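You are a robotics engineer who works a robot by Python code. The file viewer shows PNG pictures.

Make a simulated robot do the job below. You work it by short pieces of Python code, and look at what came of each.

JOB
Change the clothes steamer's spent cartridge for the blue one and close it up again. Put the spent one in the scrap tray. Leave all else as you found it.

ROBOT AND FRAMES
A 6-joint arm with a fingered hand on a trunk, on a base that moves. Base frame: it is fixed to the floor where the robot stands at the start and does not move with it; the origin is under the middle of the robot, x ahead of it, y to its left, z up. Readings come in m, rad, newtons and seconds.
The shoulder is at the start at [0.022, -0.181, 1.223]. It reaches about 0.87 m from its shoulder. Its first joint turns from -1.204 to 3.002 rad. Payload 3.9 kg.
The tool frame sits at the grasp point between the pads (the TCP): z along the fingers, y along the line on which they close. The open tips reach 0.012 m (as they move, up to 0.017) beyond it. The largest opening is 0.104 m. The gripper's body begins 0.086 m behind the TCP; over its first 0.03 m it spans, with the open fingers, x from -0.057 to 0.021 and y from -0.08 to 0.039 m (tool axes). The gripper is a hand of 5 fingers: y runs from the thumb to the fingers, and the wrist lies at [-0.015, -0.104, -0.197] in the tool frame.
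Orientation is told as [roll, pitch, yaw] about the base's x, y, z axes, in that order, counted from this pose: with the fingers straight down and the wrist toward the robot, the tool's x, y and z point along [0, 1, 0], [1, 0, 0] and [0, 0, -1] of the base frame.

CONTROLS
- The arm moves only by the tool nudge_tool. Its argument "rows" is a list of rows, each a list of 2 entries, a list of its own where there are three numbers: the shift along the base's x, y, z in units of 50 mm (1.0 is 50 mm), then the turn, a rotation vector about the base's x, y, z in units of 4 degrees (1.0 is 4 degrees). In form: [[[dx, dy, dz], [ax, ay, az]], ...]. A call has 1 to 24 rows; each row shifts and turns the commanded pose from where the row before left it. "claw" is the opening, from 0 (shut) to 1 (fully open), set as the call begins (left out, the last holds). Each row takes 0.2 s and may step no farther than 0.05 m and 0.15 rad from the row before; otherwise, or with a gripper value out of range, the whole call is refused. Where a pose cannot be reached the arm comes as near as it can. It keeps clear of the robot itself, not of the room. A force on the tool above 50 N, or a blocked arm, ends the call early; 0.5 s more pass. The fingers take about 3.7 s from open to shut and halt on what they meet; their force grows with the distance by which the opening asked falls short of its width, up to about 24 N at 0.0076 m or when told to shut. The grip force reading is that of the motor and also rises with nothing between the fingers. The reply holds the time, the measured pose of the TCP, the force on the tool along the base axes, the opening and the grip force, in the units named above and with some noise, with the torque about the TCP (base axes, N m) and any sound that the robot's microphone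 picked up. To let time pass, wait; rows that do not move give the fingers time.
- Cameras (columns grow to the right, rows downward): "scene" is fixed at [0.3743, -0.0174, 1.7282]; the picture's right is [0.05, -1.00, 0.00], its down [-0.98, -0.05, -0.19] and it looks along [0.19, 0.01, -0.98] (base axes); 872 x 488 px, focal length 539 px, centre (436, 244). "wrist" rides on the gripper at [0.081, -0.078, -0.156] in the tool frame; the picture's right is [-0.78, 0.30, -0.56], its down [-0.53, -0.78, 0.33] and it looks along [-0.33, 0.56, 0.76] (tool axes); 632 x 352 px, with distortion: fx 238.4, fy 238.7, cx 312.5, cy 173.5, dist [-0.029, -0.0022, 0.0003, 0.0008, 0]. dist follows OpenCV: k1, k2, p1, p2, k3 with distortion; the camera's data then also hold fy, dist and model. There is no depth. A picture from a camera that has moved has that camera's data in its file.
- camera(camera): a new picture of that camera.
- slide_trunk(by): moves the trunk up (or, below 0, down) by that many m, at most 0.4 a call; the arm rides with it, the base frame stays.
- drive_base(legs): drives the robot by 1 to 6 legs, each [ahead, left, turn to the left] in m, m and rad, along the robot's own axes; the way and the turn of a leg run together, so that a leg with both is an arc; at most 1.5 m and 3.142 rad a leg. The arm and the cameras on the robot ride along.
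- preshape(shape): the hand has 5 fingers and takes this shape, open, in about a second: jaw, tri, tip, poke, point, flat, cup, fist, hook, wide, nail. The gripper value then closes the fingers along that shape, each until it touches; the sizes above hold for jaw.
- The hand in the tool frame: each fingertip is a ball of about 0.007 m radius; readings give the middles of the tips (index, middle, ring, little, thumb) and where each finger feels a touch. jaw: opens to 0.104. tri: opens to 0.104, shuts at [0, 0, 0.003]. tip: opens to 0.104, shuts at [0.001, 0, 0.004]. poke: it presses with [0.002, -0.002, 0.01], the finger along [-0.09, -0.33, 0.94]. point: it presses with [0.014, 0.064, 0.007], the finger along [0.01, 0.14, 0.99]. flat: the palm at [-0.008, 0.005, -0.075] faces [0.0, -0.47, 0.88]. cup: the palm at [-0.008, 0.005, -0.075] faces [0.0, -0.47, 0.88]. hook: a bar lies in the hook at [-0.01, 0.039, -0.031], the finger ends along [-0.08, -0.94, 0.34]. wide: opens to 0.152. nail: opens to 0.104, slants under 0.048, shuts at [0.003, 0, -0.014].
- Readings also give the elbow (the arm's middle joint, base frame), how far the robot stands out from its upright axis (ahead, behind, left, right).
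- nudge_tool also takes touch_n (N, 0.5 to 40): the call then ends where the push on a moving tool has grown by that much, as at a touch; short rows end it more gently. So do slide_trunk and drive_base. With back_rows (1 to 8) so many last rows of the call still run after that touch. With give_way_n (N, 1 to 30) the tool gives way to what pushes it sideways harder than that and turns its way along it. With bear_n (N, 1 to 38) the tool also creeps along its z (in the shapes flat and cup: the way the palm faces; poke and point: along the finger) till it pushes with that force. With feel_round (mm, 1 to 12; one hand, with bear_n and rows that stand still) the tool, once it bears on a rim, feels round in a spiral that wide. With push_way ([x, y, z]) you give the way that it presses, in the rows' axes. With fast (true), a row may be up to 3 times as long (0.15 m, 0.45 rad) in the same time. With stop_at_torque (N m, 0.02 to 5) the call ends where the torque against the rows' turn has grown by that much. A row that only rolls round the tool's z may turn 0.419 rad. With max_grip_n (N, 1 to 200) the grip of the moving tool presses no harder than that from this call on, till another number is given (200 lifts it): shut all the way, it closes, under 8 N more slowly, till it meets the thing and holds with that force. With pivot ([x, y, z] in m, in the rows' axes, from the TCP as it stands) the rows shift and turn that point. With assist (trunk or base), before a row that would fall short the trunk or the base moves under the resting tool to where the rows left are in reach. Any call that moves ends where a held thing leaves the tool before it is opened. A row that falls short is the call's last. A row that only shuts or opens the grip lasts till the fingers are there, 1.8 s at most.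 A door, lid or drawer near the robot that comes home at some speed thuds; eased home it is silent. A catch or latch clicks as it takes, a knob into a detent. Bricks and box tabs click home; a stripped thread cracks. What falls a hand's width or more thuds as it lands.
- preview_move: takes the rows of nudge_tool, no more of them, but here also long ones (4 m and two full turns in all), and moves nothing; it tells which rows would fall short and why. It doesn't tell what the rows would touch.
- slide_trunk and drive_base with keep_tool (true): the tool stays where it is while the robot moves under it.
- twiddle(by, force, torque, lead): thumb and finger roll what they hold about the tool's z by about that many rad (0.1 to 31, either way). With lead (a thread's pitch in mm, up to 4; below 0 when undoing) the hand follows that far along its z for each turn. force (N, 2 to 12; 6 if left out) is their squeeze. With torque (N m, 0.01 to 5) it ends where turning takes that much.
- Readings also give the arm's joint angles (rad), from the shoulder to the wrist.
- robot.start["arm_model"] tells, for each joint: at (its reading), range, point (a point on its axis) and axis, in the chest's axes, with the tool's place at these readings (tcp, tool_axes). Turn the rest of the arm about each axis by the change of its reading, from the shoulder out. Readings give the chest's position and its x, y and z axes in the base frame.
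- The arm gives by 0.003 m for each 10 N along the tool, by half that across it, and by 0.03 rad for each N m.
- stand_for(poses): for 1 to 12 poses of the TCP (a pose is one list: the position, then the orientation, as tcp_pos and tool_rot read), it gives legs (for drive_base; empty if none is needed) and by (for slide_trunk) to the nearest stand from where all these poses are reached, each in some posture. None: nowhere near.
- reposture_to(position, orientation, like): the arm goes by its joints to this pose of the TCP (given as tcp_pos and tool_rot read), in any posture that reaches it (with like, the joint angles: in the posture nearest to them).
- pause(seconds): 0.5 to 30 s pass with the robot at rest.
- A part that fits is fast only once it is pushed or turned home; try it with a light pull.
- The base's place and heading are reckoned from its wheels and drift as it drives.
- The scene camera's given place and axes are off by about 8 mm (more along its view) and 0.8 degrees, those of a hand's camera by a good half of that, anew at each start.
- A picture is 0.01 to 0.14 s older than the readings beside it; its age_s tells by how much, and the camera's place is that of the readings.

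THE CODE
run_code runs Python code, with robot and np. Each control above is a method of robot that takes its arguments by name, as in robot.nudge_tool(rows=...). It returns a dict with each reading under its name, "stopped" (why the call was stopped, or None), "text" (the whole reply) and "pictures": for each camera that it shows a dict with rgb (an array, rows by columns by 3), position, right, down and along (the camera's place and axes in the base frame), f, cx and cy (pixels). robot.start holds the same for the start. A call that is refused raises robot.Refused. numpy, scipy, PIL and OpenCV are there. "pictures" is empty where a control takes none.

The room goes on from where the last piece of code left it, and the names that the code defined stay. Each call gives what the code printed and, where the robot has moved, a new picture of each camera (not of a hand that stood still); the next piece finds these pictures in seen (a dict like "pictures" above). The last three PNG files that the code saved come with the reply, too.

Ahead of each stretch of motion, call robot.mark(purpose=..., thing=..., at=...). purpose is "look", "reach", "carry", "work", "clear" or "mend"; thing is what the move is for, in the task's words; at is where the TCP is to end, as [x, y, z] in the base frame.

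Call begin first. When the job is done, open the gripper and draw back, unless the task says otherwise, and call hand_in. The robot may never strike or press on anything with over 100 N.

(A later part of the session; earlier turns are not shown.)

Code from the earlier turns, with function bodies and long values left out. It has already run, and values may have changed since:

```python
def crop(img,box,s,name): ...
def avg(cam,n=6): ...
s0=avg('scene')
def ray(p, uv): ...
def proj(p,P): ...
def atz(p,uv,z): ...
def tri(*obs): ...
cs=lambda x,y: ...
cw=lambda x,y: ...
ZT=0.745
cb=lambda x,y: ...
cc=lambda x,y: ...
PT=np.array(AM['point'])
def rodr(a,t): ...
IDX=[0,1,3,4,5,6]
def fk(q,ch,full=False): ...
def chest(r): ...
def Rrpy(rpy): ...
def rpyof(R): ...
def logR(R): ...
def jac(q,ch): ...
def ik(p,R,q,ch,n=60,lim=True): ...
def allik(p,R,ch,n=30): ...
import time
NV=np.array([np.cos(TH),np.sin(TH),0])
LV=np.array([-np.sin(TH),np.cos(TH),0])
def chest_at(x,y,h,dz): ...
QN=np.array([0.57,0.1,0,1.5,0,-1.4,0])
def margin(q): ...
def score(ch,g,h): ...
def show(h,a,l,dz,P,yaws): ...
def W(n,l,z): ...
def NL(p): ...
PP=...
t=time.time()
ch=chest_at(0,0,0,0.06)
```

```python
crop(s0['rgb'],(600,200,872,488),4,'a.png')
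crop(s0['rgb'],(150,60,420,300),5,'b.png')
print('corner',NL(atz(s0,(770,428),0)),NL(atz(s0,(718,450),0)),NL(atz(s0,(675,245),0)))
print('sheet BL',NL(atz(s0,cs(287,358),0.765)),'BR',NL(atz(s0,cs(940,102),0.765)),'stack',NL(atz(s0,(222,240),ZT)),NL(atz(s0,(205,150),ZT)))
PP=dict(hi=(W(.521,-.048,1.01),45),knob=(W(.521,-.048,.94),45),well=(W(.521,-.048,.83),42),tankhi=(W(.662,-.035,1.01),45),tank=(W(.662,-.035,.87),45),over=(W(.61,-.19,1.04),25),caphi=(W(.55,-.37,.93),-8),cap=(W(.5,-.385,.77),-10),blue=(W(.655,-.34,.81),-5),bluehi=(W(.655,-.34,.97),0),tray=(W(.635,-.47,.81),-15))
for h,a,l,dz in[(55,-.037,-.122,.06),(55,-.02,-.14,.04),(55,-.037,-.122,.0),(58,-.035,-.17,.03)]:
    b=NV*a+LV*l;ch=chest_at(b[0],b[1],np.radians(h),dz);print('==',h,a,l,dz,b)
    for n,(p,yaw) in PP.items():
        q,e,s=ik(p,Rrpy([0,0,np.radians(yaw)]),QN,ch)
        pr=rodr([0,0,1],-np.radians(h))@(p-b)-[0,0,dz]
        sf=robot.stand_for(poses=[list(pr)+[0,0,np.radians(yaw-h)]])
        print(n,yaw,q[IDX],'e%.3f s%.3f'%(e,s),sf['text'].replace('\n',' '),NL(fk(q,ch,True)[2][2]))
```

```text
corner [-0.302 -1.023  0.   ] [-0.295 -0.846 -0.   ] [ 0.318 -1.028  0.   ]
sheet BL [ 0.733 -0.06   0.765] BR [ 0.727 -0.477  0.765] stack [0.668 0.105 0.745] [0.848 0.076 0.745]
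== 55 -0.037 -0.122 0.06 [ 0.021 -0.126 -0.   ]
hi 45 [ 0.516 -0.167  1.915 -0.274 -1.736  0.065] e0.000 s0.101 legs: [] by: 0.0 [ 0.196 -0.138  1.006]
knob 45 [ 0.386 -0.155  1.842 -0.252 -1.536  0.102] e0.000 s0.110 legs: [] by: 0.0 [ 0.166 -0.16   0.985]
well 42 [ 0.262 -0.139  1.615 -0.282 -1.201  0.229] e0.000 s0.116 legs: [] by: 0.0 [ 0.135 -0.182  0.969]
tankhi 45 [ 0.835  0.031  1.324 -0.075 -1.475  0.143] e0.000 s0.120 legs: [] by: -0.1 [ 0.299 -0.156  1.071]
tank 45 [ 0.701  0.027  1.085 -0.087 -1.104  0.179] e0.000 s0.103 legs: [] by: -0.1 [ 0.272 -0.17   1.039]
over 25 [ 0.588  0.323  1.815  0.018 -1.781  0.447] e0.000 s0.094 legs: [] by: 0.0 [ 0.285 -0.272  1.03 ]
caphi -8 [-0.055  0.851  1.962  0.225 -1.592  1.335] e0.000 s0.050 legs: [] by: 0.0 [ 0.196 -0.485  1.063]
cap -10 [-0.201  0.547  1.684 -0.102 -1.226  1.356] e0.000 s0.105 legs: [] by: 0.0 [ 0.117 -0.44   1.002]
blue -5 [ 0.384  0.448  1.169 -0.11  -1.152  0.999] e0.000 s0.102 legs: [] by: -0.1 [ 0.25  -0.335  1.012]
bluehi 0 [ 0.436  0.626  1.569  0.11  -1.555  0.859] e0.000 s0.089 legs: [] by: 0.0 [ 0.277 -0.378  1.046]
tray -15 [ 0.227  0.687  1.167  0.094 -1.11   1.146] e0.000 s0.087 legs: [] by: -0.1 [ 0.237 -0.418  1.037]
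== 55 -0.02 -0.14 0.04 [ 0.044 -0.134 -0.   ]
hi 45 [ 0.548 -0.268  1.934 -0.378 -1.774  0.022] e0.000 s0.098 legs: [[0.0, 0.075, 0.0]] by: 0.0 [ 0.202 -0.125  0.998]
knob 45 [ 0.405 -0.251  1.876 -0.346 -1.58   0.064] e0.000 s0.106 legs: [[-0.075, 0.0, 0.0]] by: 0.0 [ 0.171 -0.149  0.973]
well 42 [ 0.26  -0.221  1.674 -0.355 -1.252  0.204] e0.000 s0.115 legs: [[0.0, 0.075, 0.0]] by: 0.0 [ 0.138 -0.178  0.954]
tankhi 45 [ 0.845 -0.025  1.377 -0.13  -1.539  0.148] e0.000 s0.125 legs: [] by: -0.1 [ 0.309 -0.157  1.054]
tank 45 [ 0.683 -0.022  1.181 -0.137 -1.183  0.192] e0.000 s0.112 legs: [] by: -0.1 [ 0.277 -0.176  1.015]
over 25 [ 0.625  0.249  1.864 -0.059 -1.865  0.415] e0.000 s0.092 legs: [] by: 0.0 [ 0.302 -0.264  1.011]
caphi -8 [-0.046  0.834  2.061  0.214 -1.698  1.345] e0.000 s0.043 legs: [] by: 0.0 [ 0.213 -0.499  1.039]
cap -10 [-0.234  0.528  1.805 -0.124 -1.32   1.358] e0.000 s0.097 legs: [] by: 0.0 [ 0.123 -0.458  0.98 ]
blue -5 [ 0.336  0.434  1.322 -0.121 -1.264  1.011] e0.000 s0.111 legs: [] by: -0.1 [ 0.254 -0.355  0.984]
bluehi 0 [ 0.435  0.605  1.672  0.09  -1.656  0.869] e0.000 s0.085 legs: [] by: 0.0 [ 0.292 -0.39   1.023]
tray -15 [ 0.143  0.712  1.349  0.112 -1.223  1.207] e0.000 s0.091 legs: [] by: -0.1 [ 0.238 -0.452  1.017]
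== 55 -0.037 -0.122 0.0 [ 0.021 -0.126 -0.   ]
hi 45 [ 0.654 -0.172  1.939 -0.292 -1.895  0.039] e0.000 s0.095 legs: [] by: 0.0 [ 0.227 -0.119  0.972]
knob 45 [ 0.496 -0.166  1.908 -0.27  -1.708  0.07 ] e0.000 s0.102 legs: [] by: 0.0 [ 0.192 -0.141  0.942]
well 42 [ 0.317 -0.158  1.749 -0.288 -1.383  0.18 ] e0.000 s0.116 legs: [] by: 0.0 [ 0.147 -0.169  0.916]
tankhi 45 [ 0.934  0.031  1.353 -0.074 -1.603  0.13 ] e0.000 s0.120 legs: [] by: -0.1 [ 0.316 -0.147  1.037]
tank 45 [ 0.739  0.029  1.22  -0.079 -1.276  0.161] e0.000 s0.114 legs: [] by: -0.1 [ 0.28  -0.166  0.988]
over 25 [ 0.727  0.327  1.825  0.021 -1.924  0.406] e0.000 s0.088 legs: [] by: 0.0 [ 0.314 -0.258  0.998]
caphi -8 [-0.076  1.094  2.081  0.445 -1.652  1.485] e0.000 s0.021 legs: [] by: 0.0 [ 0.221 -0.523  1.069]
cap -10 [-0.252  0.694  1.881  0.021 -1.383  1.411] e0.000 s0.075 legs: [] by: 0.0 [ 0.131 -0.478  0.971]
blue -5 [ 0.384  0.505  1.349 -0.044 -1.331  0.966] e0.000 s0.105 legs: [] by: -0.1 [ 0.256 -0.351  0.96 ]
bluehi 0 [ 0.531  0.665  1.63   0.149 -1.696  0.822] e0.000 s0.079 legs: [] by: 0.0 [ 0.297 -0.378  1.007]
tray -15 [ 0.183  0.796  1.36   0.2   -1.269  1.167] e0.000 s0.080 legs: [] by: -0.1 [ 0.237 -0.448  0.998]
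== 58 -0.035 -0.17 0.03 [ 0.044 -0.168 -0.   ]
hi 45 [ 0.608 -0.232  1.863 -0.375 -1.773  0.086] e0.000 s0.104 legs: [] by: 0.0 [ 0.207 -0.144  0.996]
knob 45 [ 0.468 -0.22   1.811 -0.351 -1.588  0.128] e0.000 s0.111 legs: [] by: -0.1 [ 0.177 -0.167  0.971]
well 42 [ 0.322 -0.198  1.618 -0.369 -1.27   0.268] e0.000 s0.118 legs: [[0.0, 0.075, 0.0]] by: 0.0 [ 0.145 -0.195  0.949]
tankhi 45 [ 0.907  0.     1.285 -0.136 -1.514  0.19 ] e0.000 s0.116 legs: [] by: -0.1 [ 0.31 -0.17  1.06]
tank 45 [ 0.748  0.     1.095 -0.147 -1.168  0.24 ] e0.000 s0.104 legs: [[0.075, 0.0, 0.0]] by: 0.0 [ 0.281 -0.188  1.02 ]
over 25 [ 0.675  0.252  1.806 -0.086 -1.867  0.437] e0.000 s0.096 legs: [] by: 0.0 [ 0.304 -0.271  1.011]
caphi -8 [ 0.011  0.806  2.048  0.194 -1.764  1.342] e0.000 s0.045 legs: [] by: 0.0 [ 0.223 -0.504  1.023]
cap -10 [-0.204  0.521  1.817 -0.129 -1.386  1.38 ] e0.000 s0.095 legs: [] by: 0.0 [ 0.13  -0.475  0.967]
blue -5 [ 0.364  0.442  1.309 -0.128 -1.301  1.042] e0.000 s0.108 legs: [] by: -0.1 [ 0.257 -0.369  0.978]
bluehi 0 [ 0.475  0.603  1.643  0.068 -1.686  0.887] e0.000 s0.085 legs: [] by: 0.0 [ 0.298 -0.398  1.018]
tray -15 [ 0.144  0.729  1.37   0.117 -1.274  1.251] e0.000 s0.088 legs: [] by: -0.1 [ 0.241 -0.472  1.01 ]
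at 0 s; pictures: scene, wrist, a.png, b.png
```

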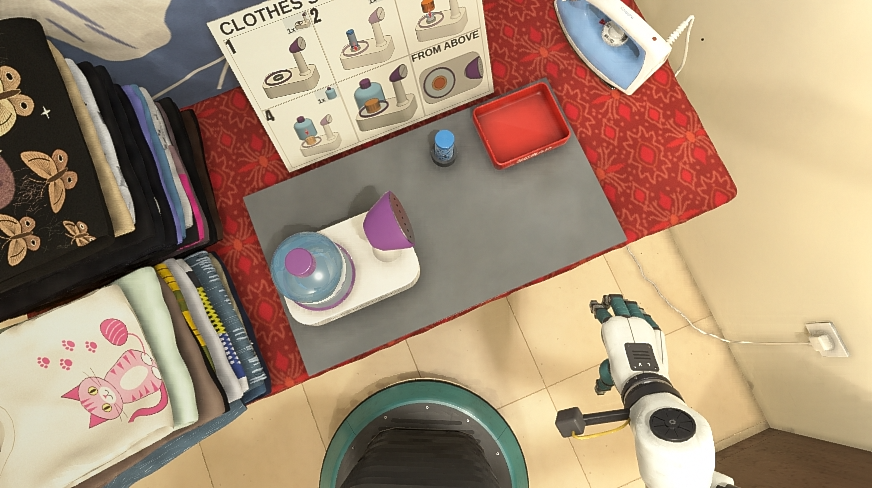

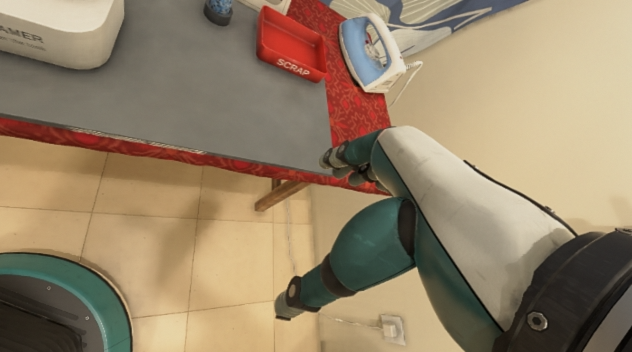

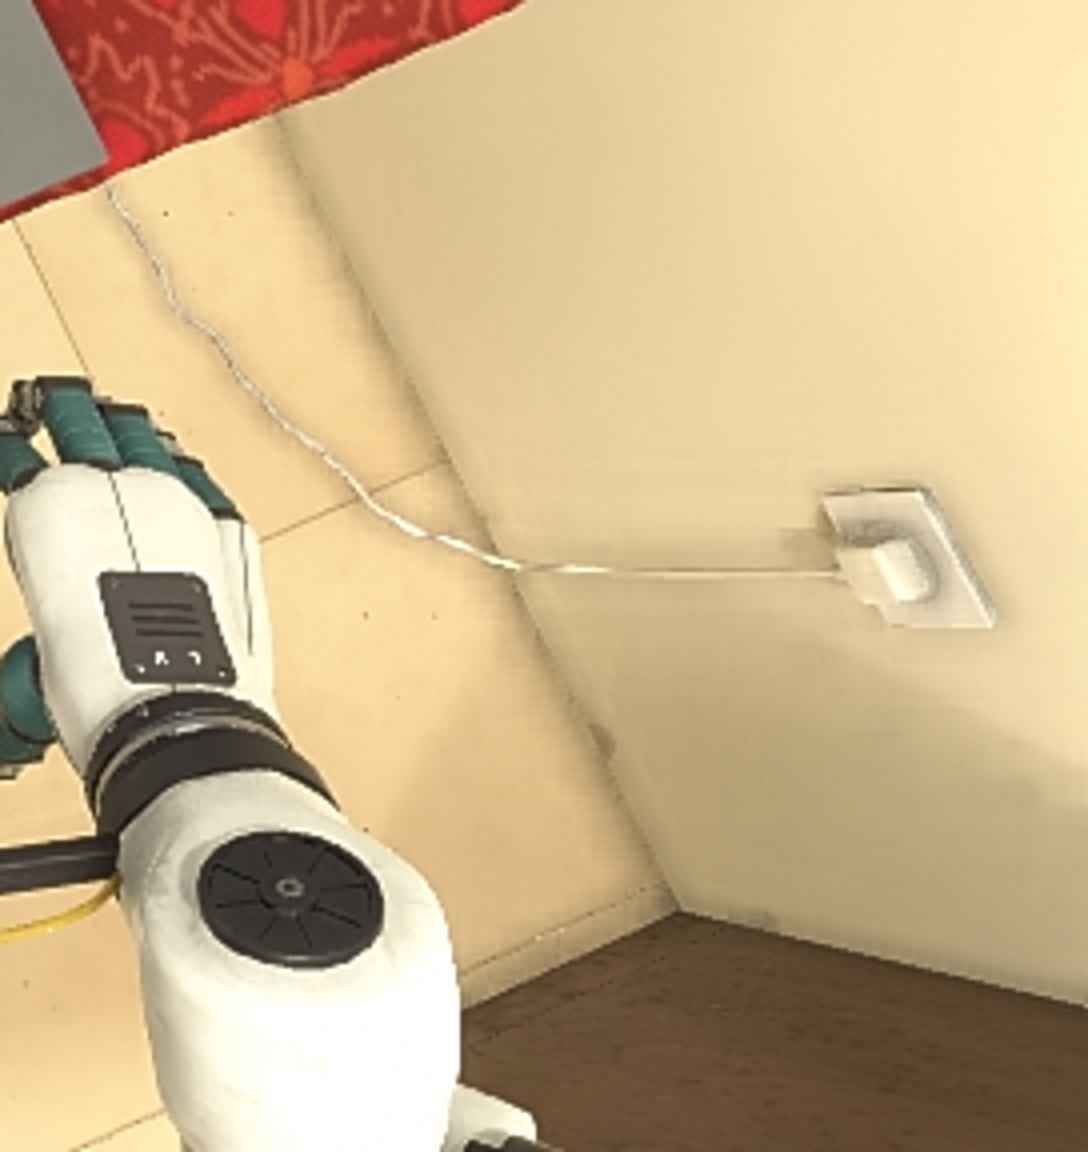

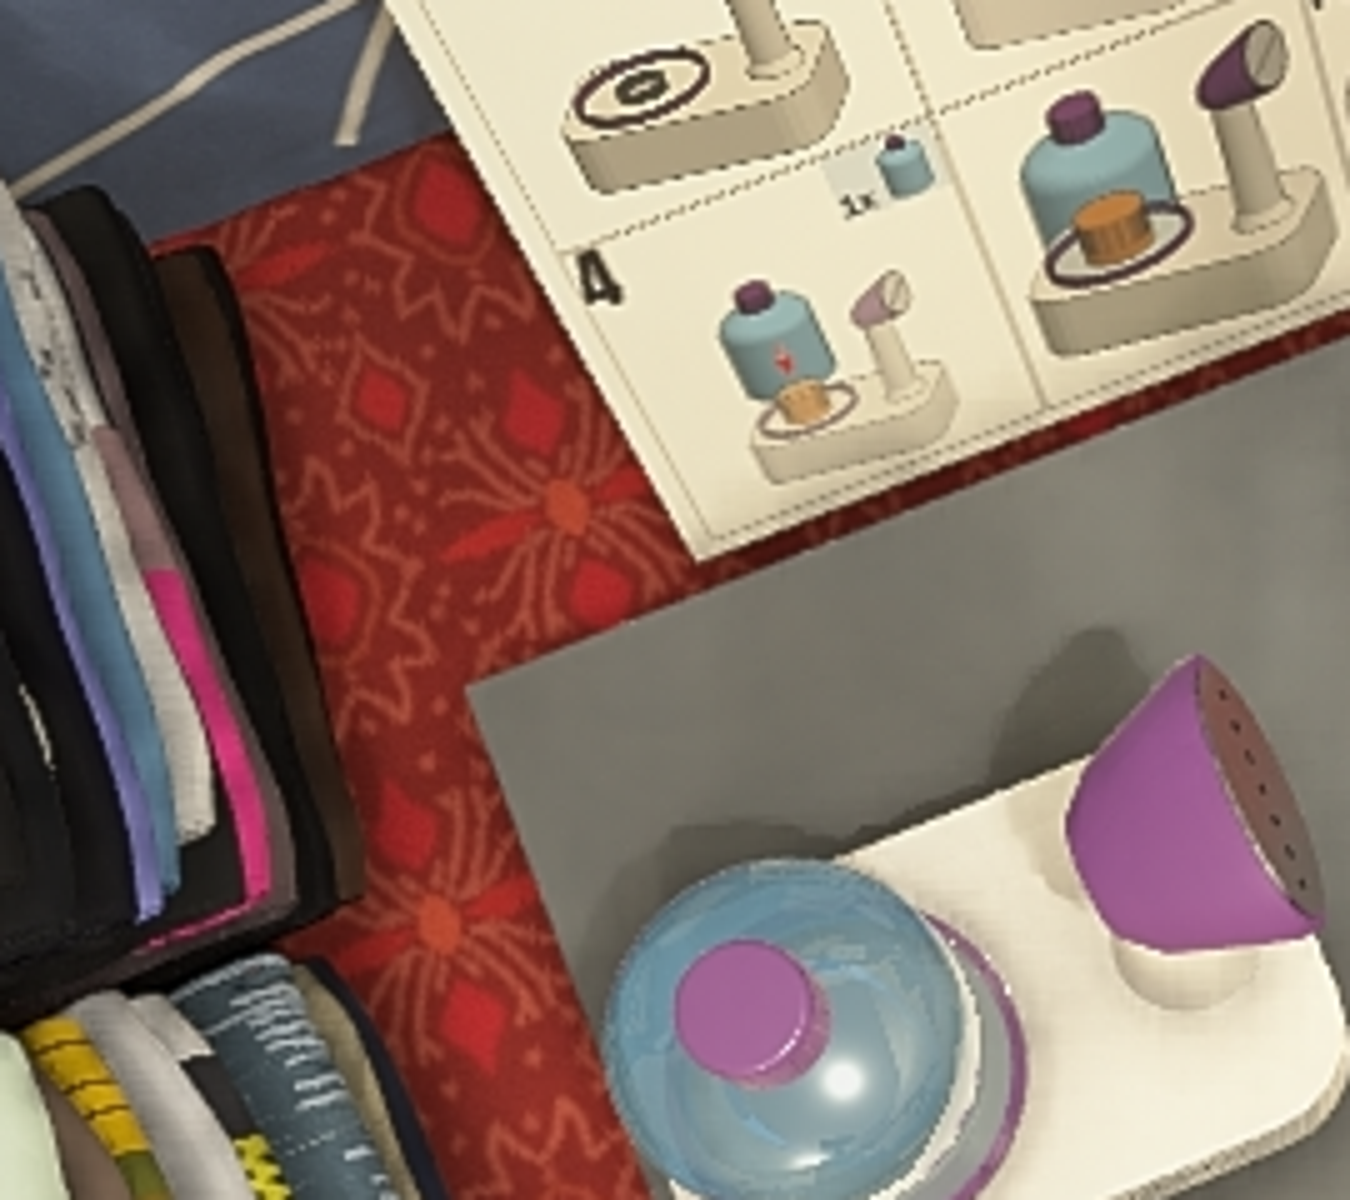

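```python
PP=dict(hi=(W(.521,-.048,1.01),45),knob=(W(.521,-.048,.94),45),well=(W(.521,-.048,.83),45),tankhi=(W(.662,-.035,1.01),45),tank=(W(.662,-.035,.87),45),over=(W(.61,-.19,1.04),25),caphi=(W(.57,-.37,.93),-10),cap=(W(.505,-.41,.77),-15),cap2=(W(.505,-.41,.85),-15),blue=(W(.655,-.34,.81),-10),bluehi=(W(.655,-.34,.97),0),tray=(W(.635,-.47,.81),-15))
for h,a,l,dz in[(55,0,-.1,.11),(58,0,-.13,.10),(50,0,-.04,.10),(62,0,-.18,.10)]:
    b=NV*a+LV*l;ch=chest_at(b[0],b[1],np.radians(h),dz);print('==',h,a,l,dz,b)
    for n,(p,yaw) in PP.items():
        q,e,s=ik(p,Rrpy([0,0,np.radians(yaw)]),QN,ch)
        pr=rodr([0,0,1],-np.radians(h))@(p-b)-[0,0,dz]
        sf=robot.stand_for(poses=[list(pr)+[0,0,np.radians(yaw-h)]])
        print(n,yaw,q[IDX],'e%.3f s%.3f'%(e,s),sf['text'].replace('\n',' '),NL(fk(q,ch,True)[2][2]))
```

```text
== 55 0 -0.1 0.11 [ 0.044 -0.09   0.   ]
hi 45 [ 0.317 -0.185  2.029 -0.278 -1.646  0.05 ] e0.000 s0.094 legs: [] by: -0.1 [ 0.179 -0.139  1.028]
knob 45 [ 0.2   -0.162  1.918 -0.251 -1.426  0.099] e0.000 s0.106 legs: [[-0.075, 0.0, 0.0]] by: 0.0 [ 0.151 -0.163  1.015]
well 45 [ 0.112 -0.123  1.646 -0.236 -1.075  0.186] e0.000 s0.111 legs: [[0.0, 0.075, 0.0]] by: 0.0 [ 0.132 -0.188  1.007]
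tankhi 45 [ 0.641  0.039  1.5   -0.066 -1.457  0.149] e0.000 s0.128 legs: [] by: 0.0 [ 0.297 -0.159  1.076]
tank 45 [ 0.533  0.032  1.201 -0.084 -1.051  0.187] e0.000 s0.114 legs: [] by: -0.1 [ 0.271 -0.171  1.055]
over 25 [ 0.361  0.39   1.958  0.073 -1.707  0.541] e0.000 s0.082 legs: [] by: 0.0 [ 0.275 -0.299  1.051]
caphi -10 [-0.184  0.84   1.907  0.174 -1.458  1.42 ] e0.000 s0.057 legs: [] by: 0.0 [ 0.207 -0.475  1.111]
cap -15 [-0.3    0.558  1.562 -0.135 -1.079  1.512] e0.000 s0.113 legs: [] by: 0.0 [ 0.132 -0.434  1.059]
cap2 -15 [-0.44   0.795  1.859  0.042 -1.271  1.633] e0.000 s0.069 legs: [] by: 0.0 [ 0.148 -0.495  1.114]
blue -10 [ 0.264  0.439  1.159 -0.157 -1.088  1.154] e0.000 s0.104 legs: [] by: -0.1 [ 0.257 -0.327  1.047]
bluehi 0 [ 0.197  0.707  1.675  0.174 -1.451  0.998] e0.000 s0.082 legs: [] by: 0.0 [ 0.269 -0.404  1.089]
tray -15 [ 0.092  0.682  1.147  0.085 -0.979  1.225] e0.000 s0.090 legs: [] by: -0.1 [ 0.244 -0.411  1.078]
== 58 0 -0.13 0.1 [ 0.058 -0.117  0.   ]
hi 45 [ 0.349 -0.207  2.013 -0.333 -1.661  0.081] e0.000 s0.095 legs: [] by: 0.1 [ 0.185 -0.149  1.023]
knob 45 [ 0.227 -0.184  1.911 -0.303 -1.447  0.137] e0.000 s0.106 legs: [[0.0, 0.075, 0.0]] by: 0.0 [ 0.157 -0.175  1.008]
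well 45 [ 0.129 -0.141  1.65  -0.287 -1.102  0.239] e0.000 s0.111 legs: [[0.0, 0.075, 0.0]] by: 0.0 [ 0.139 -0.203  0.999]
tankhi 45 [ 0.66   0.041  1.497 -0.095 -1.478  0.192] e0.000 s0.128 legs: [] by: 0.0 [ 0.304 -0.171  1.07 ]
tank 45 [ 0.541  0.034  1.214 -0.116 -1.079  0.242] e0.000 s0.114 legs: [] by: -0.1 [ 0.276 -0.186  1.046]
over 25 [ 0.378  0.376  1.975  0.034 -1.757  0.569] e0.000 s0.080 legs: [] by: 0.0 [ 0.288 -0.308  1.042]
caphi -10 [-0.222  0.875  1.973  0.19  -1.523  1.509] e0.000 s0.048 legs: [] by: 0.0 [ 0.225 -0.503  1.111]
cap -15 [-0.342  0.558  1.641 -0.145 -1.157  1.572] e0.000 s0.109 legs: [] by: 0.0 [ 0.14  -0.463  1.052]
cap2 -15 [-0.482  0.813  1.933  0.042 -1.345  1.711] e0.000 s0.060 legs: [] by: 0.0 [ 0.165 -0.524  1.111]
blue -10 [ 0.222  0.452  1.244 -0.154 -1.166  1.207] e0.000 s0.108 legs: [] by: -0.1 [ 0.26  -0.353  1.035]
bluehi 0 [ 0.164  0.738  1.738  0.183 -1.511  1.074] e0.000 s0.074 legs: [] by: 0.0 [ 0.281 -0.431  1.083]
tray -15 [-0.001  0.72   1.27   0.101 -1.057  1.329] e0.000 s0.093 legs: [] by: -0.1 [ 0.244 -0.448  1.073]
== 50 0 -0.04 0.1 [ 0.018 -0.036  0.   ]
hi 45 [ 0.314 -0.098  2.092 -0.145 -1.711  0.013] e0.000 s0.085 legs: [] by: 0.0 [ 0.187 -0.121  1.013]
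knob 45 [ 0.189 -0.086  1.986 -0.128 -1.482  0.04 ] e0.000 s0.099 legs: [] by: -0.1 [ 0.152 -0.14   1.001]
well 45 [ 0.089 -0.065  1.723 -0.117 -1.123  0.084] e0.000 s0.114 legs: [] by: 0.0 [ 0.125 -0.16   0.994]
tankhi 45 [ 0.644  0.066  1.54   0.014 -1.494  0.072] e0.000 s0.126 legs: [] by: 0.0 [ 0.295 -0.132  1.067]
tank 45 [ 0.523  0.054  1.261  0.001 -1.095  0.078] e0.000 s0.120 legs: [] by: -0.1 [ 0.264 -0.142  1.043]
over 25 [ 0.375  0.47   1.95   0.198 -1.682  0.502] e0.000 s0.078 legs: [] by: 0.0 [ 0.267 -0.285  1.053]
caphi -10 [-0.15   0.906  1.846  0.257 -1.369  1.335] e0.000 s0.055 legs: [] by: 0.0 [ 0.189 -0.44   1.117]
cap -15 [-0.263  0.631  1.509 -0.044 -1.002  1.415] e0.000 s0.112 legs: [] by: 0.0 [ 0.124 -0.397  1.059]
cap2 -15 [-0.429  0.898  1.8    0.136 -1.166  1.578] e0.000 s0.063 legs: [] by: 0.0 [ 0.136 -0.461  1.126]
blue -10 [ 0.328  0.462  1.094 -0.102 -1.029  1.033] e0.000 s0.098 legs: [] by: -0.1 [ 0.254 -0.287  1.047]
bluehi 0 [ 0.27   0.719  1.599  0.228 -1.398  0.873] e0.000 s0.084 legs: [] by: 0.0 [ 0.258 -0.363  1.087]
tray -15 [ 0.234  0.68   0.995  0.127 -0.898  1.038] e0.000 s0.078 legs: [[0.075, -0.075, 0.0]] by: 0.0 [ 0.248 -0.356  1.076]
== 62 0 -0.18 0.1 [ 0.08  -0.161  0.   ]
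hi 45 [ 0.383 -0.248  1.942 -0.415 -1.627  0.139] e0.000 s0.101 legs: [[-0.075, 0.0, 0.0]] by: 0.0 [ 0.186 -0.17   1.03 ]
knob 45 [ 0.266 -0.222  1.841 -0.384 -1.423  0.206] e0.000 s0.110 legs: [[-0.075, 0.0, 0.0]] by: 0.0 [ 0.163 -0.197  1.015]
well 45 [ 0.173 -0.172  1.58  -0.371 -1.09   0.331] e0.000 s0.110 legs: [[0.0, 0.075, 0.0]] by: 0.0 [ 0.149 -0.227  1.003]
tankhi 45 [ 0.688  0.026  1.439 -0.152 -1.458  0.256] e0.000 s0.127 legs: [] by: 0.0 [ 0.309 -0.192  1.076]
tank 45 [ 0.575  0.022  1.148 -0.178 -1.061  0.329] e0.000 s0.109 legs: [] by: -0.1 [ 0.285 -0.207  1.053]
over 25 [ 0.405  0.308  1.952 -0.069 -1.781  0.583] e0.000 s0.085 legs: [] by: 0.0 [ 0.295 -0.315  1.038]
caphi -10 [-0.187  0.782  2.003  0.112 -1.626  1.512] e0.000 s0.053 legs: [] by: 0.0 [ 0.24  -0.518  1.088]
cap -15 [-0.339  0.491  1.681 -0.204 -1.24   1.611] e0.000 s0.109 legs: [] by: 0.0 [ 0.149 -0.489  1.041]
cap2 -15 [-0.445  0.706  1.971 -0.031 -1.452  1.702] e0.000 s0.066 legs: [] by: 0.0 [ 0.174 -0.542  1.087]
blue -10 [ 0.204  0.429  1.281 -0.192 -1.229  1.279] e0.000 s0.110 legs: [] by: -0.1 [ 0.267 -0.381  1.031]
bluehi 0 [ 0.157  0.706  1.774  0.131 -1.579  1.133] e0.000 s0.074 legs: [] by: 0.0 [ 0.296 -0.455  1.076]
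tray -15 [-0.066  0.715  1.365  0.075 -1.139  1.441] e0.000 s0.095 legs: [] by: -0.1 [ 0.252 -0.489  1.071]
at 0 s; pictures: scene, wrist
```

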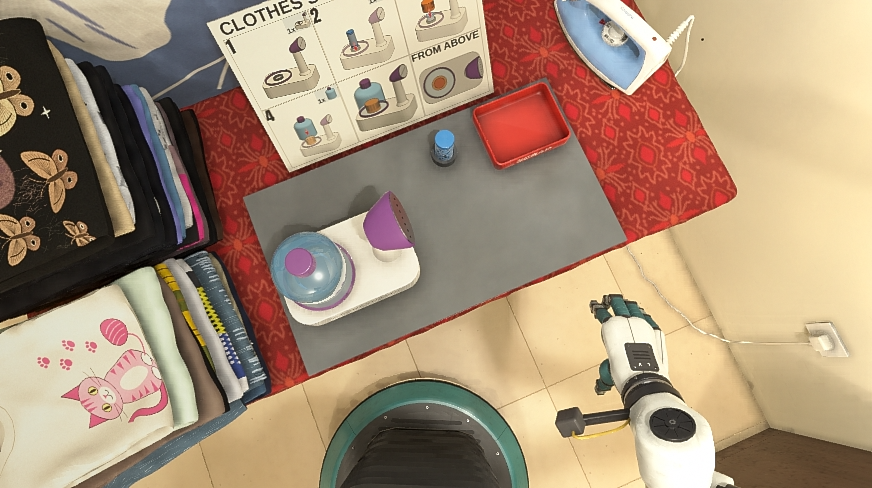

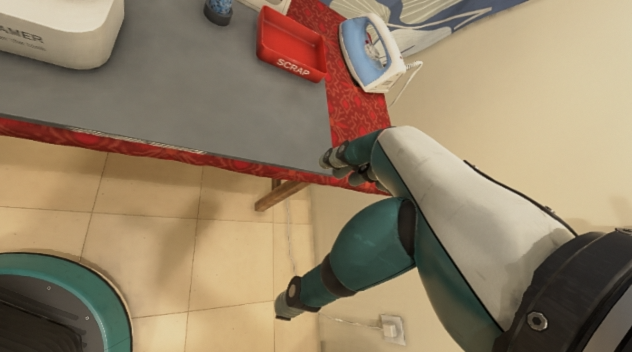

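```python
LOG=[]
def rep(r,full=False):
    global LAST
    LAST=r;LOG.append({k:v for k,v in r.items() if k!='pictures'})
    if full: print(r['text']);return r
    skip=('pictures','text','stands out','chest axes','chest position','robot x, y, heading','trunk travel left (down, up)','elbow')
    print({k:v for k,v in r.items() if k not in skip});return r
robot.mark(purpose='reach',thing='water tank of the clothes steamer',at=[0.485,0.188,0.94])
r=rep(robot.slide_trunk(by=0.10),True)
```

```text
time_s: 1.8
tcp_pos: [0.3807, -0.2501, 1.0375]
tool_rot: [0.002, 0.003, 0.002]
force: [0.0, 0.2, -0.3]
moment: [0.04, 0.0, -0.01]
finger_gap: 0.1038
finger_force: 0.1
shape: jaw
fingertips: [[0.0063, 0.0587, 0.0034], [-0.0113, 0.0591, 0.0039], [-0.0284, 0.0592, 0.0008], [-0.0437, 0.0568, -0.019], [0.0005, -0.0591, 0.0017]]
joint angles: [-0.735, 2.068, 0.0, 2.452, 0.232, -0.803, 1.913]
elbow: [0.1384, -0.4716, 1.4261]
trunk travel left (down, up): [-0.428, 0.029]
robot x, y, heading: [-0.0008, 0.0007, -0.001]
stands out: [0.457, 0.284, 0.284, 0.557]
chest position: [-0.0279, -0.0037, 1.3255]
chest axes: [[1.0, 0.0, -0.0034], [0.0, 1.0, 0.0034], [0.0034, -0.0034, 1.0]]
at 2 s; pictures: scene, wrist
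```

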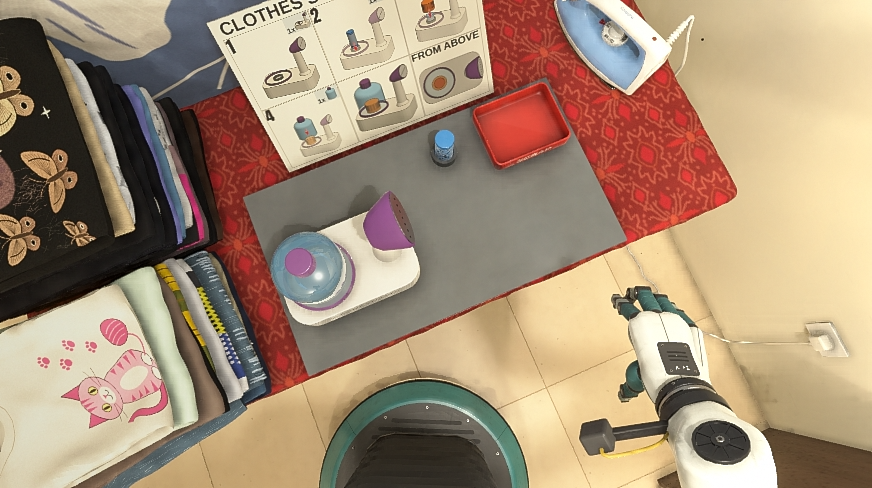

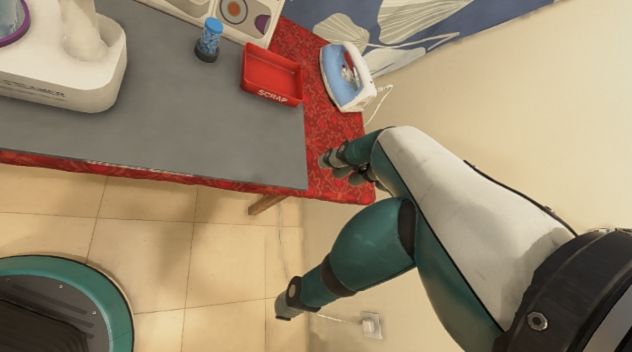

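```python
w1=avg('wrist');s1=avg('scene');r1=LAST
crop(w1['rgb'],(0,0,320,200),4.5,'a.png')
CH1=chest(LAST)
def chest_at(x,y,h,dz=0):
    Rz=rodr([0,0,1],h); return (Rz@CH1[0]+[x,y,dz],Rz@CH1[1])
for h,a,l in[(52,0.003,-.04),(52,0.003,-.02),(50,0,0)]:
    b=NV*a+LV*l;ch=chest_at(b[0],b[1],np.radians(h));print('==',h,a,l,b)
    for n,(p,yaw) in PP.items():
        q,e,s=ik(p,Rrpy([0,0,np.radians(yaw)]),QN,ch)
        pr=rodr([0,0,1],-np.radians(h))@(p-b)
        sf=robot.stand_for(poses=[list(pr)+[0,0,np.radians(yaw-h)]])
        print(n,yaw,q[IDX],'e%.3f s%.3f'%(e,s),sf['text'].replace('\n',' '),NL(fk(q,ch,True)[2][2]))
print(ik(np.array([0.42,-0.23,1.07]),Rrpy([0,-0.3,-0.12]),QN,CH1))
```

```text
== 52 0.003 -0.04 [ 0.02  -0.035  0.   ]
hi 45 [ 0.26  -0.041  2.088 -0.112 -1.701  0.068] e0.000 s0.085 legs: [] by: 0.0 [ 0.188 -0.137  1.014]
knob 45 [ 0.14  -0.036  1.978 -0.105 -1.471  0.091] e0.000 s0.100 legs: [] by: 0.0 [ 0.154 -0.155  1.003]
well 45 [ 0.046 -0.027  1.709 -0.106 -1.111  0.13 ] e0.000 s0.114 legs: [] by: 0.0 [ 0.128 -0.171  0.997]
tankhi 45 [ 0.594  0.11   1.531  0.037 -1.481  0.1  ] e0.000 s0.126 legs: [] by: 0.0 [ 0.295 -0.141  1.07 ]
tank 45 [ 0.479  0.09   1.245  0.017 -1.079  0.104] e0.000 s0.119 legs: [] by: -0.1 [ 0.265 -0.148  1.047]
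over 25 [ 0.302  0.529  1.947  0.233 -1.657  0.557] e0.000 s0.075 legs: [] by: 0.0 [ 0.266 -0.3    1.062]
caphi -10 [-0.25   0.967  1.841  0.288 -1.335  1.413] e0.000 s0.050 legs: [] by: 0.0 [ 0.193 -0.451  1.137]
cap -15 [-0.326  0.649  1.494 -0.036 -0.993  1.459] e0.000 s0.111 legs: [] by: 0.0 [ 0.127 -0.403  1.067]
cap2 -15 [-0.512  0.933  1.79   0.149 -1.146  1.642] e0.000 s0.059 legs: [] by: 0.0 [ 0.143 -0.468  1.14 ]
blue -10 [ 0.273  0.487  1.076 -0.087 -1.018  1.062] e0.000 s0.096 legs: [] by: -0.1 [ 0.255 -0.291  1.053]
bluehi 0 [ 0.19   0.765  1.594  0.257 -1.376  0.921] e0.000 s0.080 legs: [] by: 0.0 [ 0.258 -0.373  1.097]
tray -15 [ 0.171  0.701  0.976  0.143 -0.882  1.068] e0.000 s0.075 legs: [[0.075, -0.075, 0.0]] by: 0.0 [ 0.249 -0.359  1.082]
== 52 0.003 -0.02 [ 0.012 -0.017  0.   ]
hi 45 [ 0.23   0.049  2.125 -0.029 -1.711  0.113] e0.000 s0.080 legs: [] by: 0.0 [ 0.192 -0.148  1.011]
knob 45 [ 0.109  0.042  2.011 -0.038 -1.477  0.123] e0.000 s0.096 legs: [] by: 0.0 [ 0.156 -0.162  1.001]
well 45 [ 0.019  0.031  1.739 -0.054 -1.114  0.14 ] e0.000 s0.114 legs: [] by: 0.0 [ 0.128 -0.172  0.996]
tankhi 45 [ 0.57   0.163  1.565  0.09  -1.49   0.103] e0.000 s0.123 legs: [] by: 0.0 [ 0.296 -0.14   1.067]
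tank 45 [ 0.454  0.132  1.279  0.064 -1.089  0.093] e0.000 s0.121 legs: [] by: -0.1 [ 0.264 -0.144  1.044]
over 25 [ 0.252  0.633  1.963  0.321 -1.614  0.611] e0.000 s0.068 legs: [] by: 0.0 [ 0.262 -0.313  1.075]
caphi -10 [-0.342  1.084  1.829  0.357 -1.245  1.499] e0.000 s0.038 legs: [] by: 0.0 [ 0.197 -0.452  1.171]
cap -15 [-0.351  0.694  1.469  0.001 -0.948  1.473] e0.000 s0.105 legs: [] by: 0.0 [ 0.129 -0.395  1.077]
cap2 -15 [-0.581  1.017  1.766  0.189 -1.072  1.711] e0.000 s0.051 legs: [] by: 0.0 [ 0.15  -0.462  1.165]
blue -10 [ 0.262  0.524  1.059 -0.045 -0.991  1.049] e0.000 s0.093 legs: [] by: -0.1 [ 0.256 -0.283  1.057]
bluehi 0 [ 0.153  0.828  1.582  0.316 -1.332  0.938] e0.000 s0.074 legs: [] by: 0.0 [ 0.254 -0.371  1.11 ]
tray -15 [ 0.184  0.725  0.919  0.181 -0.839  1.031] e0.000 s0.068 legs: [[0.075, -0.075, 0.0]] by: 0.0 [ 0.253 -0.344  1.088]
== 50 0 0 [0. 0. 0.]
hi 45 [ 0.233  0.084  2.119  0.025 -1.706  0.107] e0.000 s0.079 legs: [] by: 0.0 [ 0.19  -0.145  1.012]
knob 45 [ 0.115  0.072  2.004  0.01  -1.474  0.105] e0.000 s0.096 legs: [] by: 0.0 [ 0.154 -0.156  1.002]
well 45 [ 0.027  0.054  1.732 -0.01  -1.114  0.105] e0.000 s0.115 legs: [] by: 0.0 [ 0.125 -0.162  0.997]
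tankhi 45 [ 0.585  0.167  1.543  0.115 -1.481  0.07 ] e0.000 s0.123 legs: [] by: 0.0 [ 0.292 -0.129  1.07 ]
tank 45 [ 0.472  0.136  1.256  0.092 -1.082  0.05 ] e0.000 s0.121 legs: [] by: -0.1 [ 0.261 -0.132  1.047]
over 25 [ 0.279  0.629  1.926  0.341 -1.592  0.564] e0.000 s0.072 legs: [] by: 0.0 [ 0.254 -0.299  1.077]
caphi -10 [-0.25   1.02   1.769  0.347 -1.243  1.373] e0.000 s0.048 legs: [] by: 0.0 [ 0.183 -0.425  1.151]
cap -15 [-0.296  0.693  1.412  0.025 -0.914  1.4  ] e0.000 s0.103 legs: [] by: -0.1 [ 0.125 -0.373  1.074]
cap2 -15 [-0.508  0.987  1.711  0.206 -1.049  1.607] e0.000 s0.058 legs: [] by: 0.0 [ 0.136 -0.439  1.153]
blue -10 [ 0.324  0.514  0.979 -0.043 -0.946  0.989] e0.000 s0.086 legs: [] by: -0.2 [ 0.258 -0.262  1.062]
bluehi 0 [ 0.221  0.792  1.516  0.306 -1.312  0.852] e0.000 s0.080 legs: [] by: 0.0 [ 0.251 -0.345  1.106]
tray -15 [ 0.303  0.699  0.782  0.174 -0.783  0.923] e0.000 s0.057 legs: [[0.0, -0.075, 0.0]] by: -0.1 [ 0.263 -0.315  1.093]
(array([ 0.087, -0.134,  0.   ,  2.435, -0.184, -1.563, -0.031]), np.float64(7.767699988894348e-09), np.float64(0.06002352337758009))
at 2 s; pictures: scene, wrist, a.png
```

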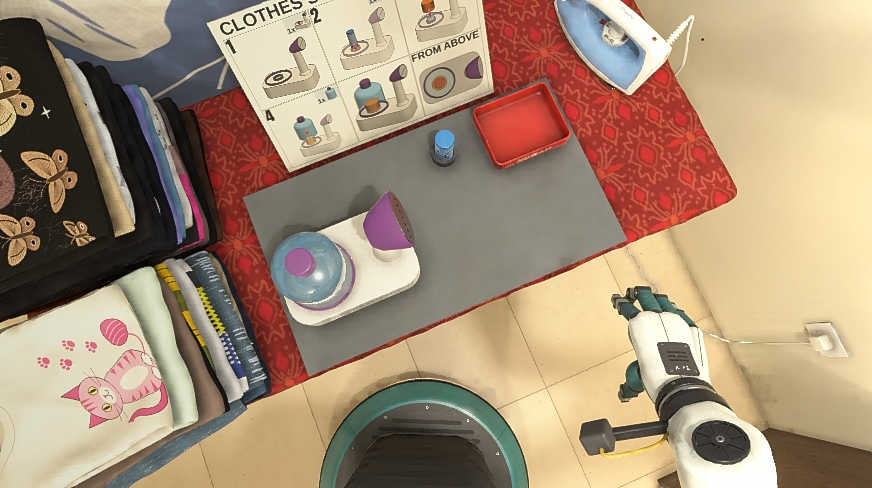

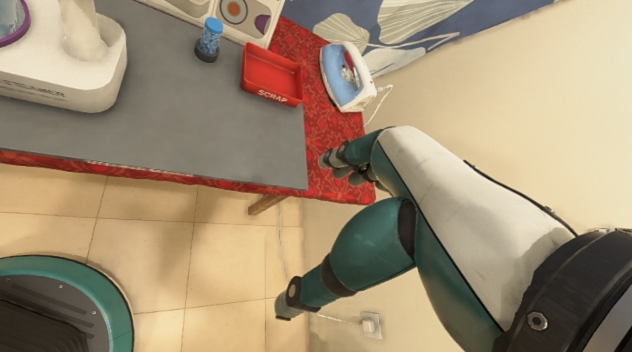

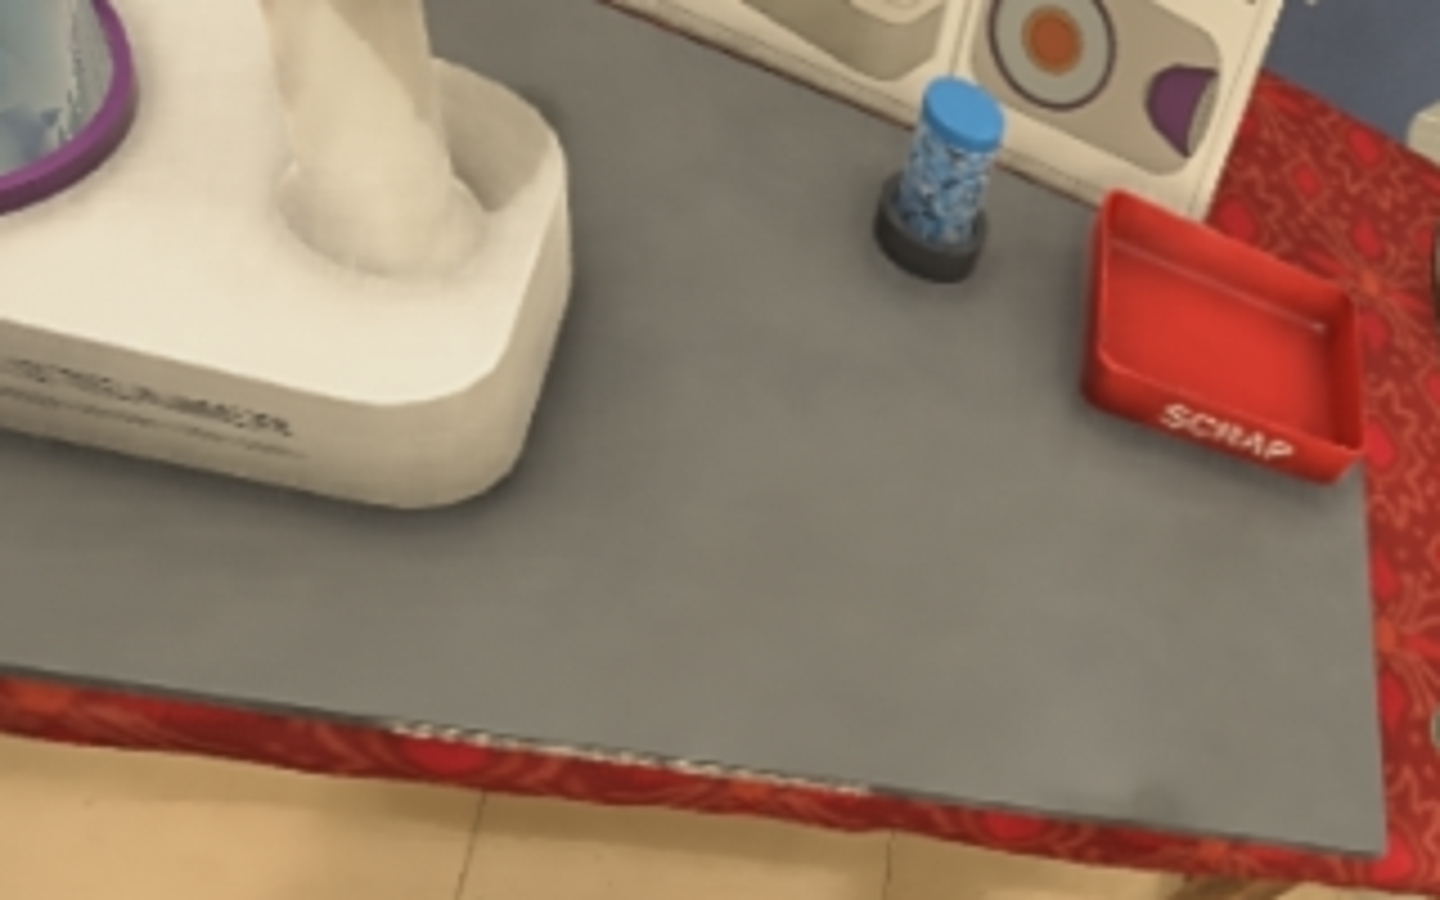

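```python
tp=np.array([0.44,-0.25,1.06]);to=[0,-0.22,-0.12]
q,e,s=ik(tp,Rrpy(to),QN,CH1);print(q,e,s)
r=rep(robot.reposture_to(position=list(tp),orientation=to,like=[float(x) for x in q]),True)
w2=avg('wrist');s2=avg('scene');r2=LAST
```

```text
[ 0.149  0.036  0.     2.339 -0.064 -1.624  0.099] 5.522979540298136e-07 0.06332755255247212
time_s: 3.7
tcp_pos: [0.4393, -0.2511, 1.061]
tool_rot: [0.002, -0.218, -0.123]
force: [1.2, -0.2, 0.1]
moment: [0.02, 0.01, -0.03]
finger_gap: 0.1038
finger_force: 0.0
shape: jaw
fingertips: [[0.0063, 0.0587, 0.0034], [-0.0113, 0.0591, 0.0039], [-0.0284, 0.0592, 0.0008], [-0.0437, 0.0568, -0.019], [0.0005, -0.0591, 0.0017]]
joint angles: [-0.794, 2.292, 0.0, 2.358, -0.003, -0.916, 2.377]
elbow: [0.1861, -0.4271, 1.4589]
trunk travel left (down, up): [-0.428, 0.029]
robot x, y, heading: [-0.0008, 0.0007, -0.001]
stands out: [0.51, 0.284, 0.284, 0.515]
chest position: [-0.0278, -0.0033, 1.3253]
chest axes: [[1.0, 0.0, -0.0035], [0.0, 1.0, 0.003], [0.0035, -0.003, 1.0]]
at 4 s; pictures: scene, wrist
```

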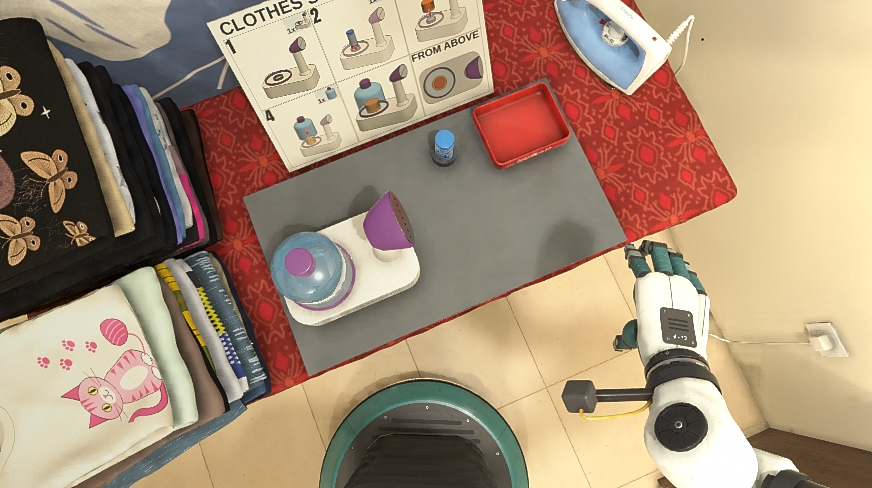

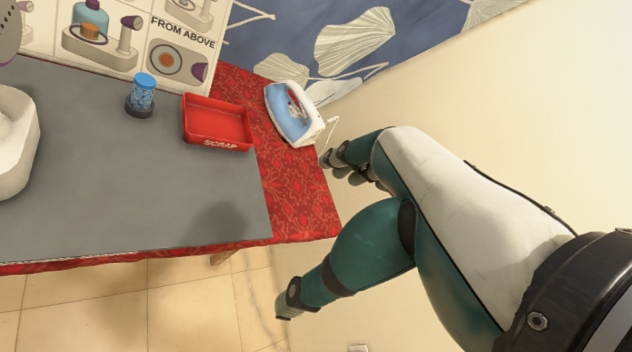

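```python
def jpath(qa,qb,ch,n=21):
    return np.array([fk(qa+(qb-qa)*t,ch)[0] for t in np.linspace(0,1,n)])
qa=np.array(r1['joint angles'])
print(jpath(qa,q,CH1,11))
qc=np.array(LAST['joint angles'])
print([round(np.linalg.det(jac(qc+(q-qc)*t,CH1)[2])*1e4,2) for t in np.linspace(0,1,11)])
for tp,to in[([0.46,-0.25,1.03],[0,0,-0.12]),([0.5,-0.25,1.04],[0,0,-0.12]),([0.46,-0.25,0.98],[0,0,-0.12]),([0.55,-0.3,1.05],[0,0,-0.12]),([0.5,-0.4,1.05],[0,0,-0.3]),([0.5,-0.5,1.05],[0,0,-0.5])]:
    tp=np.array(tp);print(tp,to)
    for qq,s in allik(tp,Rrpy(to),CH1,40):
        P=jpath(qc,qq,CH1);d=P[-1]-P[0];t=np.clip((P-P[0])@d/(d@d),0,1)
        print('   ',qq,round(s,3),'dev',np.linalg.norm(P-P[0]-t[:,None]*d,axis=1).max().round(3),'sink',(min(P[0,2],P[-1,2])-P[:,2].min()).round(3),'det',np.sign(np.linalg.det(jac(qq,CH1)[2])))
```

```text
[[ 0.381 -0.247  1.039]
 [ 0.403 -0.281  1.063]
 [ 0.416 -0.313  1.082]
 [ 0.422 -0.341  1.093]
 [ 0.423 -0.362  1.097]
 [ 0.421 -0.374  1.094]
 [ 0.42  -0.375  1.085]
 [ 0.421 -0.362  1.074]
 [ 0.425 -0.337  1.063]
 [ 0.432 -0.299  1.058]
 [ 0.44  -0.25   1.06 ]]
[np.float64(1.4), np.float64(1.28), np.float64(1.08), np.float64(0.79), np.float64(0.43), np.float64(0.03), np.float64(-0.41), np.float64(-0.83), np.float64(-1.23), np.float64(-1.57), np.float64(-1.83)]
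[ 0.46 -0.25  1.03] [0, 0, -0.12]
    [ 0.286  0.051  0.     2.13  -0.025 -1.771  0.109] 0.077 dev 0.228 sink 0.005 det -1.0
    [ 0.287  0.624  0.     2.028 -2.632  1.61  -2.787] 0.085 dev 0.147 sink 0.0 det 1.0
    [-0.837  2.476  0.     2.177  0.201 -0.59   2.403] 0.087 dev 0.003 sink 0.0 det 1.0
[ 0.5  -0.25  1.04] [0, 0, -0.12]
    [ 0.402  0.042  0.     1.987 -0.032 -1.745  0.101] 0.091 dev 0.257 sink 0.01 det -1.0
    [ 0.405  0.53   0.     1.9   -2.699  1.628 -2.885] 0.096 dev 0.152 sink 0.0 det 1.0
[ 0.46 -0.25  0.98] [0, 0, -0.12]
    [ 0.187  0.046  0.     2.063 -0.031 -1.606  0.115] 0.088 dev 0.224 sink 0.002 det -1.0
    [-1.     2.529  0.     2.076  0.029 -0.607  2.603] 0.093 dev 0.003 sink 0.0 det 1.0
    [ 0.188  0.581  0.     1.975 -2.694  1.476 -2.82 ] 0.092 dev 0.129 sink 0.0 det 1.0
[ 0.55 -0.3   1.05] [0, 0, -0.12]
    [-0.882  2.548  0.     1.82   0.325 -0.267  2.328] 0.048 dev 0.021 sink 0.011 det 1.0
    [ 0.531  0.203  0.     1.779  0.13  -1.664  0.131] 0.105 dev 0.272 sink 0.007 det -1.0
[ 0.5  -0.4   1.05] [0, 0, -0.3]
    [-0.763  2.388  0.     1.597 -1.643  0.254 -2.024] 0.024 dev 0.096 sink 0.0 det -1.0
    [ 0.354  0.576  0.     1.897  0.376 -1.606  0.414] 0.078 dev 0.163 sink 0.0 det -1.0
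    [ 0.371  0.92   0.     1.672 -2.42   1.394 -2.784] 0.084 dev 0.174 sink 0.0 det 1.0
    [-0.744  2.179  0.     1.94   0.605 -0.479  1.849] 0.063 dev 0.01 sink 0.005 det 1.0
[ 0.5  -0.5   1.05] [0, 0, -0.5]
    [-0.734  2.075  0.     1.768  0.828 -0.489  1.657] 0.06 dev 0.015 sink 0.006 det 1.0
    [ 0.358  0.774  0.     1.705  0.464 -1.472  0.54 ] 0.073 dev 0.144 sink 0.0 det -1.0
    [ 0.385  1.037  0.     1.453 -2.384  1.29  -2.754] 0.078 dev 0.2 sink 0.0 det 1.0
    [-0.774  2.197  0.     1.387 -1.404  0.342 -2.333] 0.035 dev 0.112 sink 0.0 det -1.0
at 4 s; pictures: none, as the robot has not moved
```

```python
def cur(): return np.array(LAST['tcp_pos']),Rrpy(LAST['tool_rot'])
def row(p0,R0,p1,R1): return [[float(x) for x in (p1-p0)/0.05],[float(x) for x in np.degrees(logR(R1@R0.T))/4]]
def pv(p,R):
    return robot.preview_move(rows=[row(*cur(),np.array(p),R)])['text'].split('\n')[0]
for q1,q4 in[(0.05,1.7),(0.15,2.0),(0.15,2.3),(0.5,1.3)]:
  for q2 in(0.2,0.1,0.03,-0.05,-0.15,-0.25):
    for q5,q6,q7 in[(-0.1,-1.4,0.1),(-0.5,-1.4,0.5),(-0.8,-1.4,0.0),(-0.5,-1.8,0.0)]:
        qq=np.array([q1,q2,0,q4,q5,q6,q7]);p,R=fk(qq,CH1)
        sols=[s for s,_ in allik(p,R,CH1,40) if np.abs(s-qq).max()>0.05]
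        if not sols:
            t=pv(p,R);print(qq,p,t[t.find('rad;')+4:][:70]);break
    else: print(qq[:4],'no unique pose')
```

```text
[ 0.05  0.2   0.    1.7  -0.1  -1.4   0.1 ] [ 0.402 -0.352  0.831]  another posture of the arm reaches the last pose; with assist the rob
[ 0.05  0.1   0.    1.7  -0.1  -1.4   0.1 ] [ 0.402 -0.299  0.817]  another posture of the arm reaches the last pose; with assist the rob
[ 0.05  0.03  0.    1.7  -0.1  -1.4   0.1 ] [ 0.403 -0.262  0.81 ]  another posture of the arm reaches the last pose; with assist the rob
[ 0.05 -0.05  0.    1.7  -0.1  -1.4   0.1 ] [ 0.403 -0.219  0.805]  the last pose is in reach with the trunk moved by -0.05 m; with assis
[ 0.05 -0.15  0.    1.7  -0.1  -1.4   0.1 ] [ 0.403 -0.165  0.804]  the last pose is in reach with the trunk moved by -0.1 m; with assist
[ 0.05 -0.25  0.    1.7  -0.1  -1.4   0.1 ] [ 0.403 -0.111  0.808]  no clear posture reaches the last pose from here; it does with the ba
[0.15 0.2  0.   2.  ] no unique pose
[0.15 0.1  0.   2.  ] no unique pose
[ 0.15  0.03  0.    2.   -0.5  -1.4   0.5 ] [ 0.469 -0.326  1.005] ry row is in reach
[ 0.15 -0.05  0.    2.   -0.5  -1.4   0.5 ] [ 0.47  -0.295  0.995]  another posture of the arm reaches the last pose; with assist the rob
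[ 0.15 -0.15  0.    2.   -0.5  -1.4   0.5 ] [ 0.471 -0.255  0.986]  the last pose is in reach with the trunk moved by -0.15 m; with assis
[ 0.15 -0.25  0.    2.   -0.5  -1.4   0.5 ] [ 0.472 -0.214  0.98 ]  no clear posture reaches the last pose from here; it does with the ba
[0.15 0.2  0.   2.3 ] no unique pose
[0.15 0.1  0.   2.3 ] no unique pose
[ 0.15  0.03  0.    2.3  -0.8  -1.4   0.  ] [ 0.401 -0.381  1.147]  another posture of the arm reaches the last pose; with assist the rob
[ 0.15 -0.05  0.    2.3  -0.8  -1.4   0.  ] [ 0.403 -0.361  1.132]  another posture of the arm reaches the last pose; with assist the rob
[ 0.15 -0.15  0.    2.3  -0.8  -1.4   0.  ] [ 0.406 -0.336  1.115]  the last pose is in reach with the trunk moved by -0.1 m; with assist
[ 0.15 -0.25  0.    2.3  -0.5  -1.4   0.5 ] [ 0.456 -0.242  1.089]  the last pose is in reach with the trunk moved by -0.1 m; with assist
[ 0.5  0.2  0.   1.3 -0.1 -1.4  0.1] [ 0.538 -0.374  0.9  ]  another posture of the arm reaches the last pose; with assist the rob
[ 0.5  0.1  0.   1.3 -0.1 -1.4  0.1] [ 0.546 -0.311  0.886]  another posture of the arm reaches the last pose; with assist the rob
[ 0.5   0.03  0.    1.3  -0.1  -1.4   0.1 ] [ 0.549 -0.266  0.88 ]  another posture of the arm reaches the last pose; with assist the rob
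[ 0.5  -0.05  0.    1.3  -0.1  -1.4   0.1 ] [ 0.552 -0.214  0.875]  another posture of the arm reaches the last pose; with assist the rob
[ 0.5  -0.15  0.    1.3  -0.1  -1.4   0.1 ] [ 0.552 -0.148  0.875]  another posture of the arm reaches the last pose; with assist the rob
[ 0.5  -0.25  0.    1.3  -0.1  -1.4   0.1 ] [ 0.548 -0.083  0.881]  no clear posture reaches the last pose from here; it does with the ba
at 4 s; pictures: scene, wrist
```

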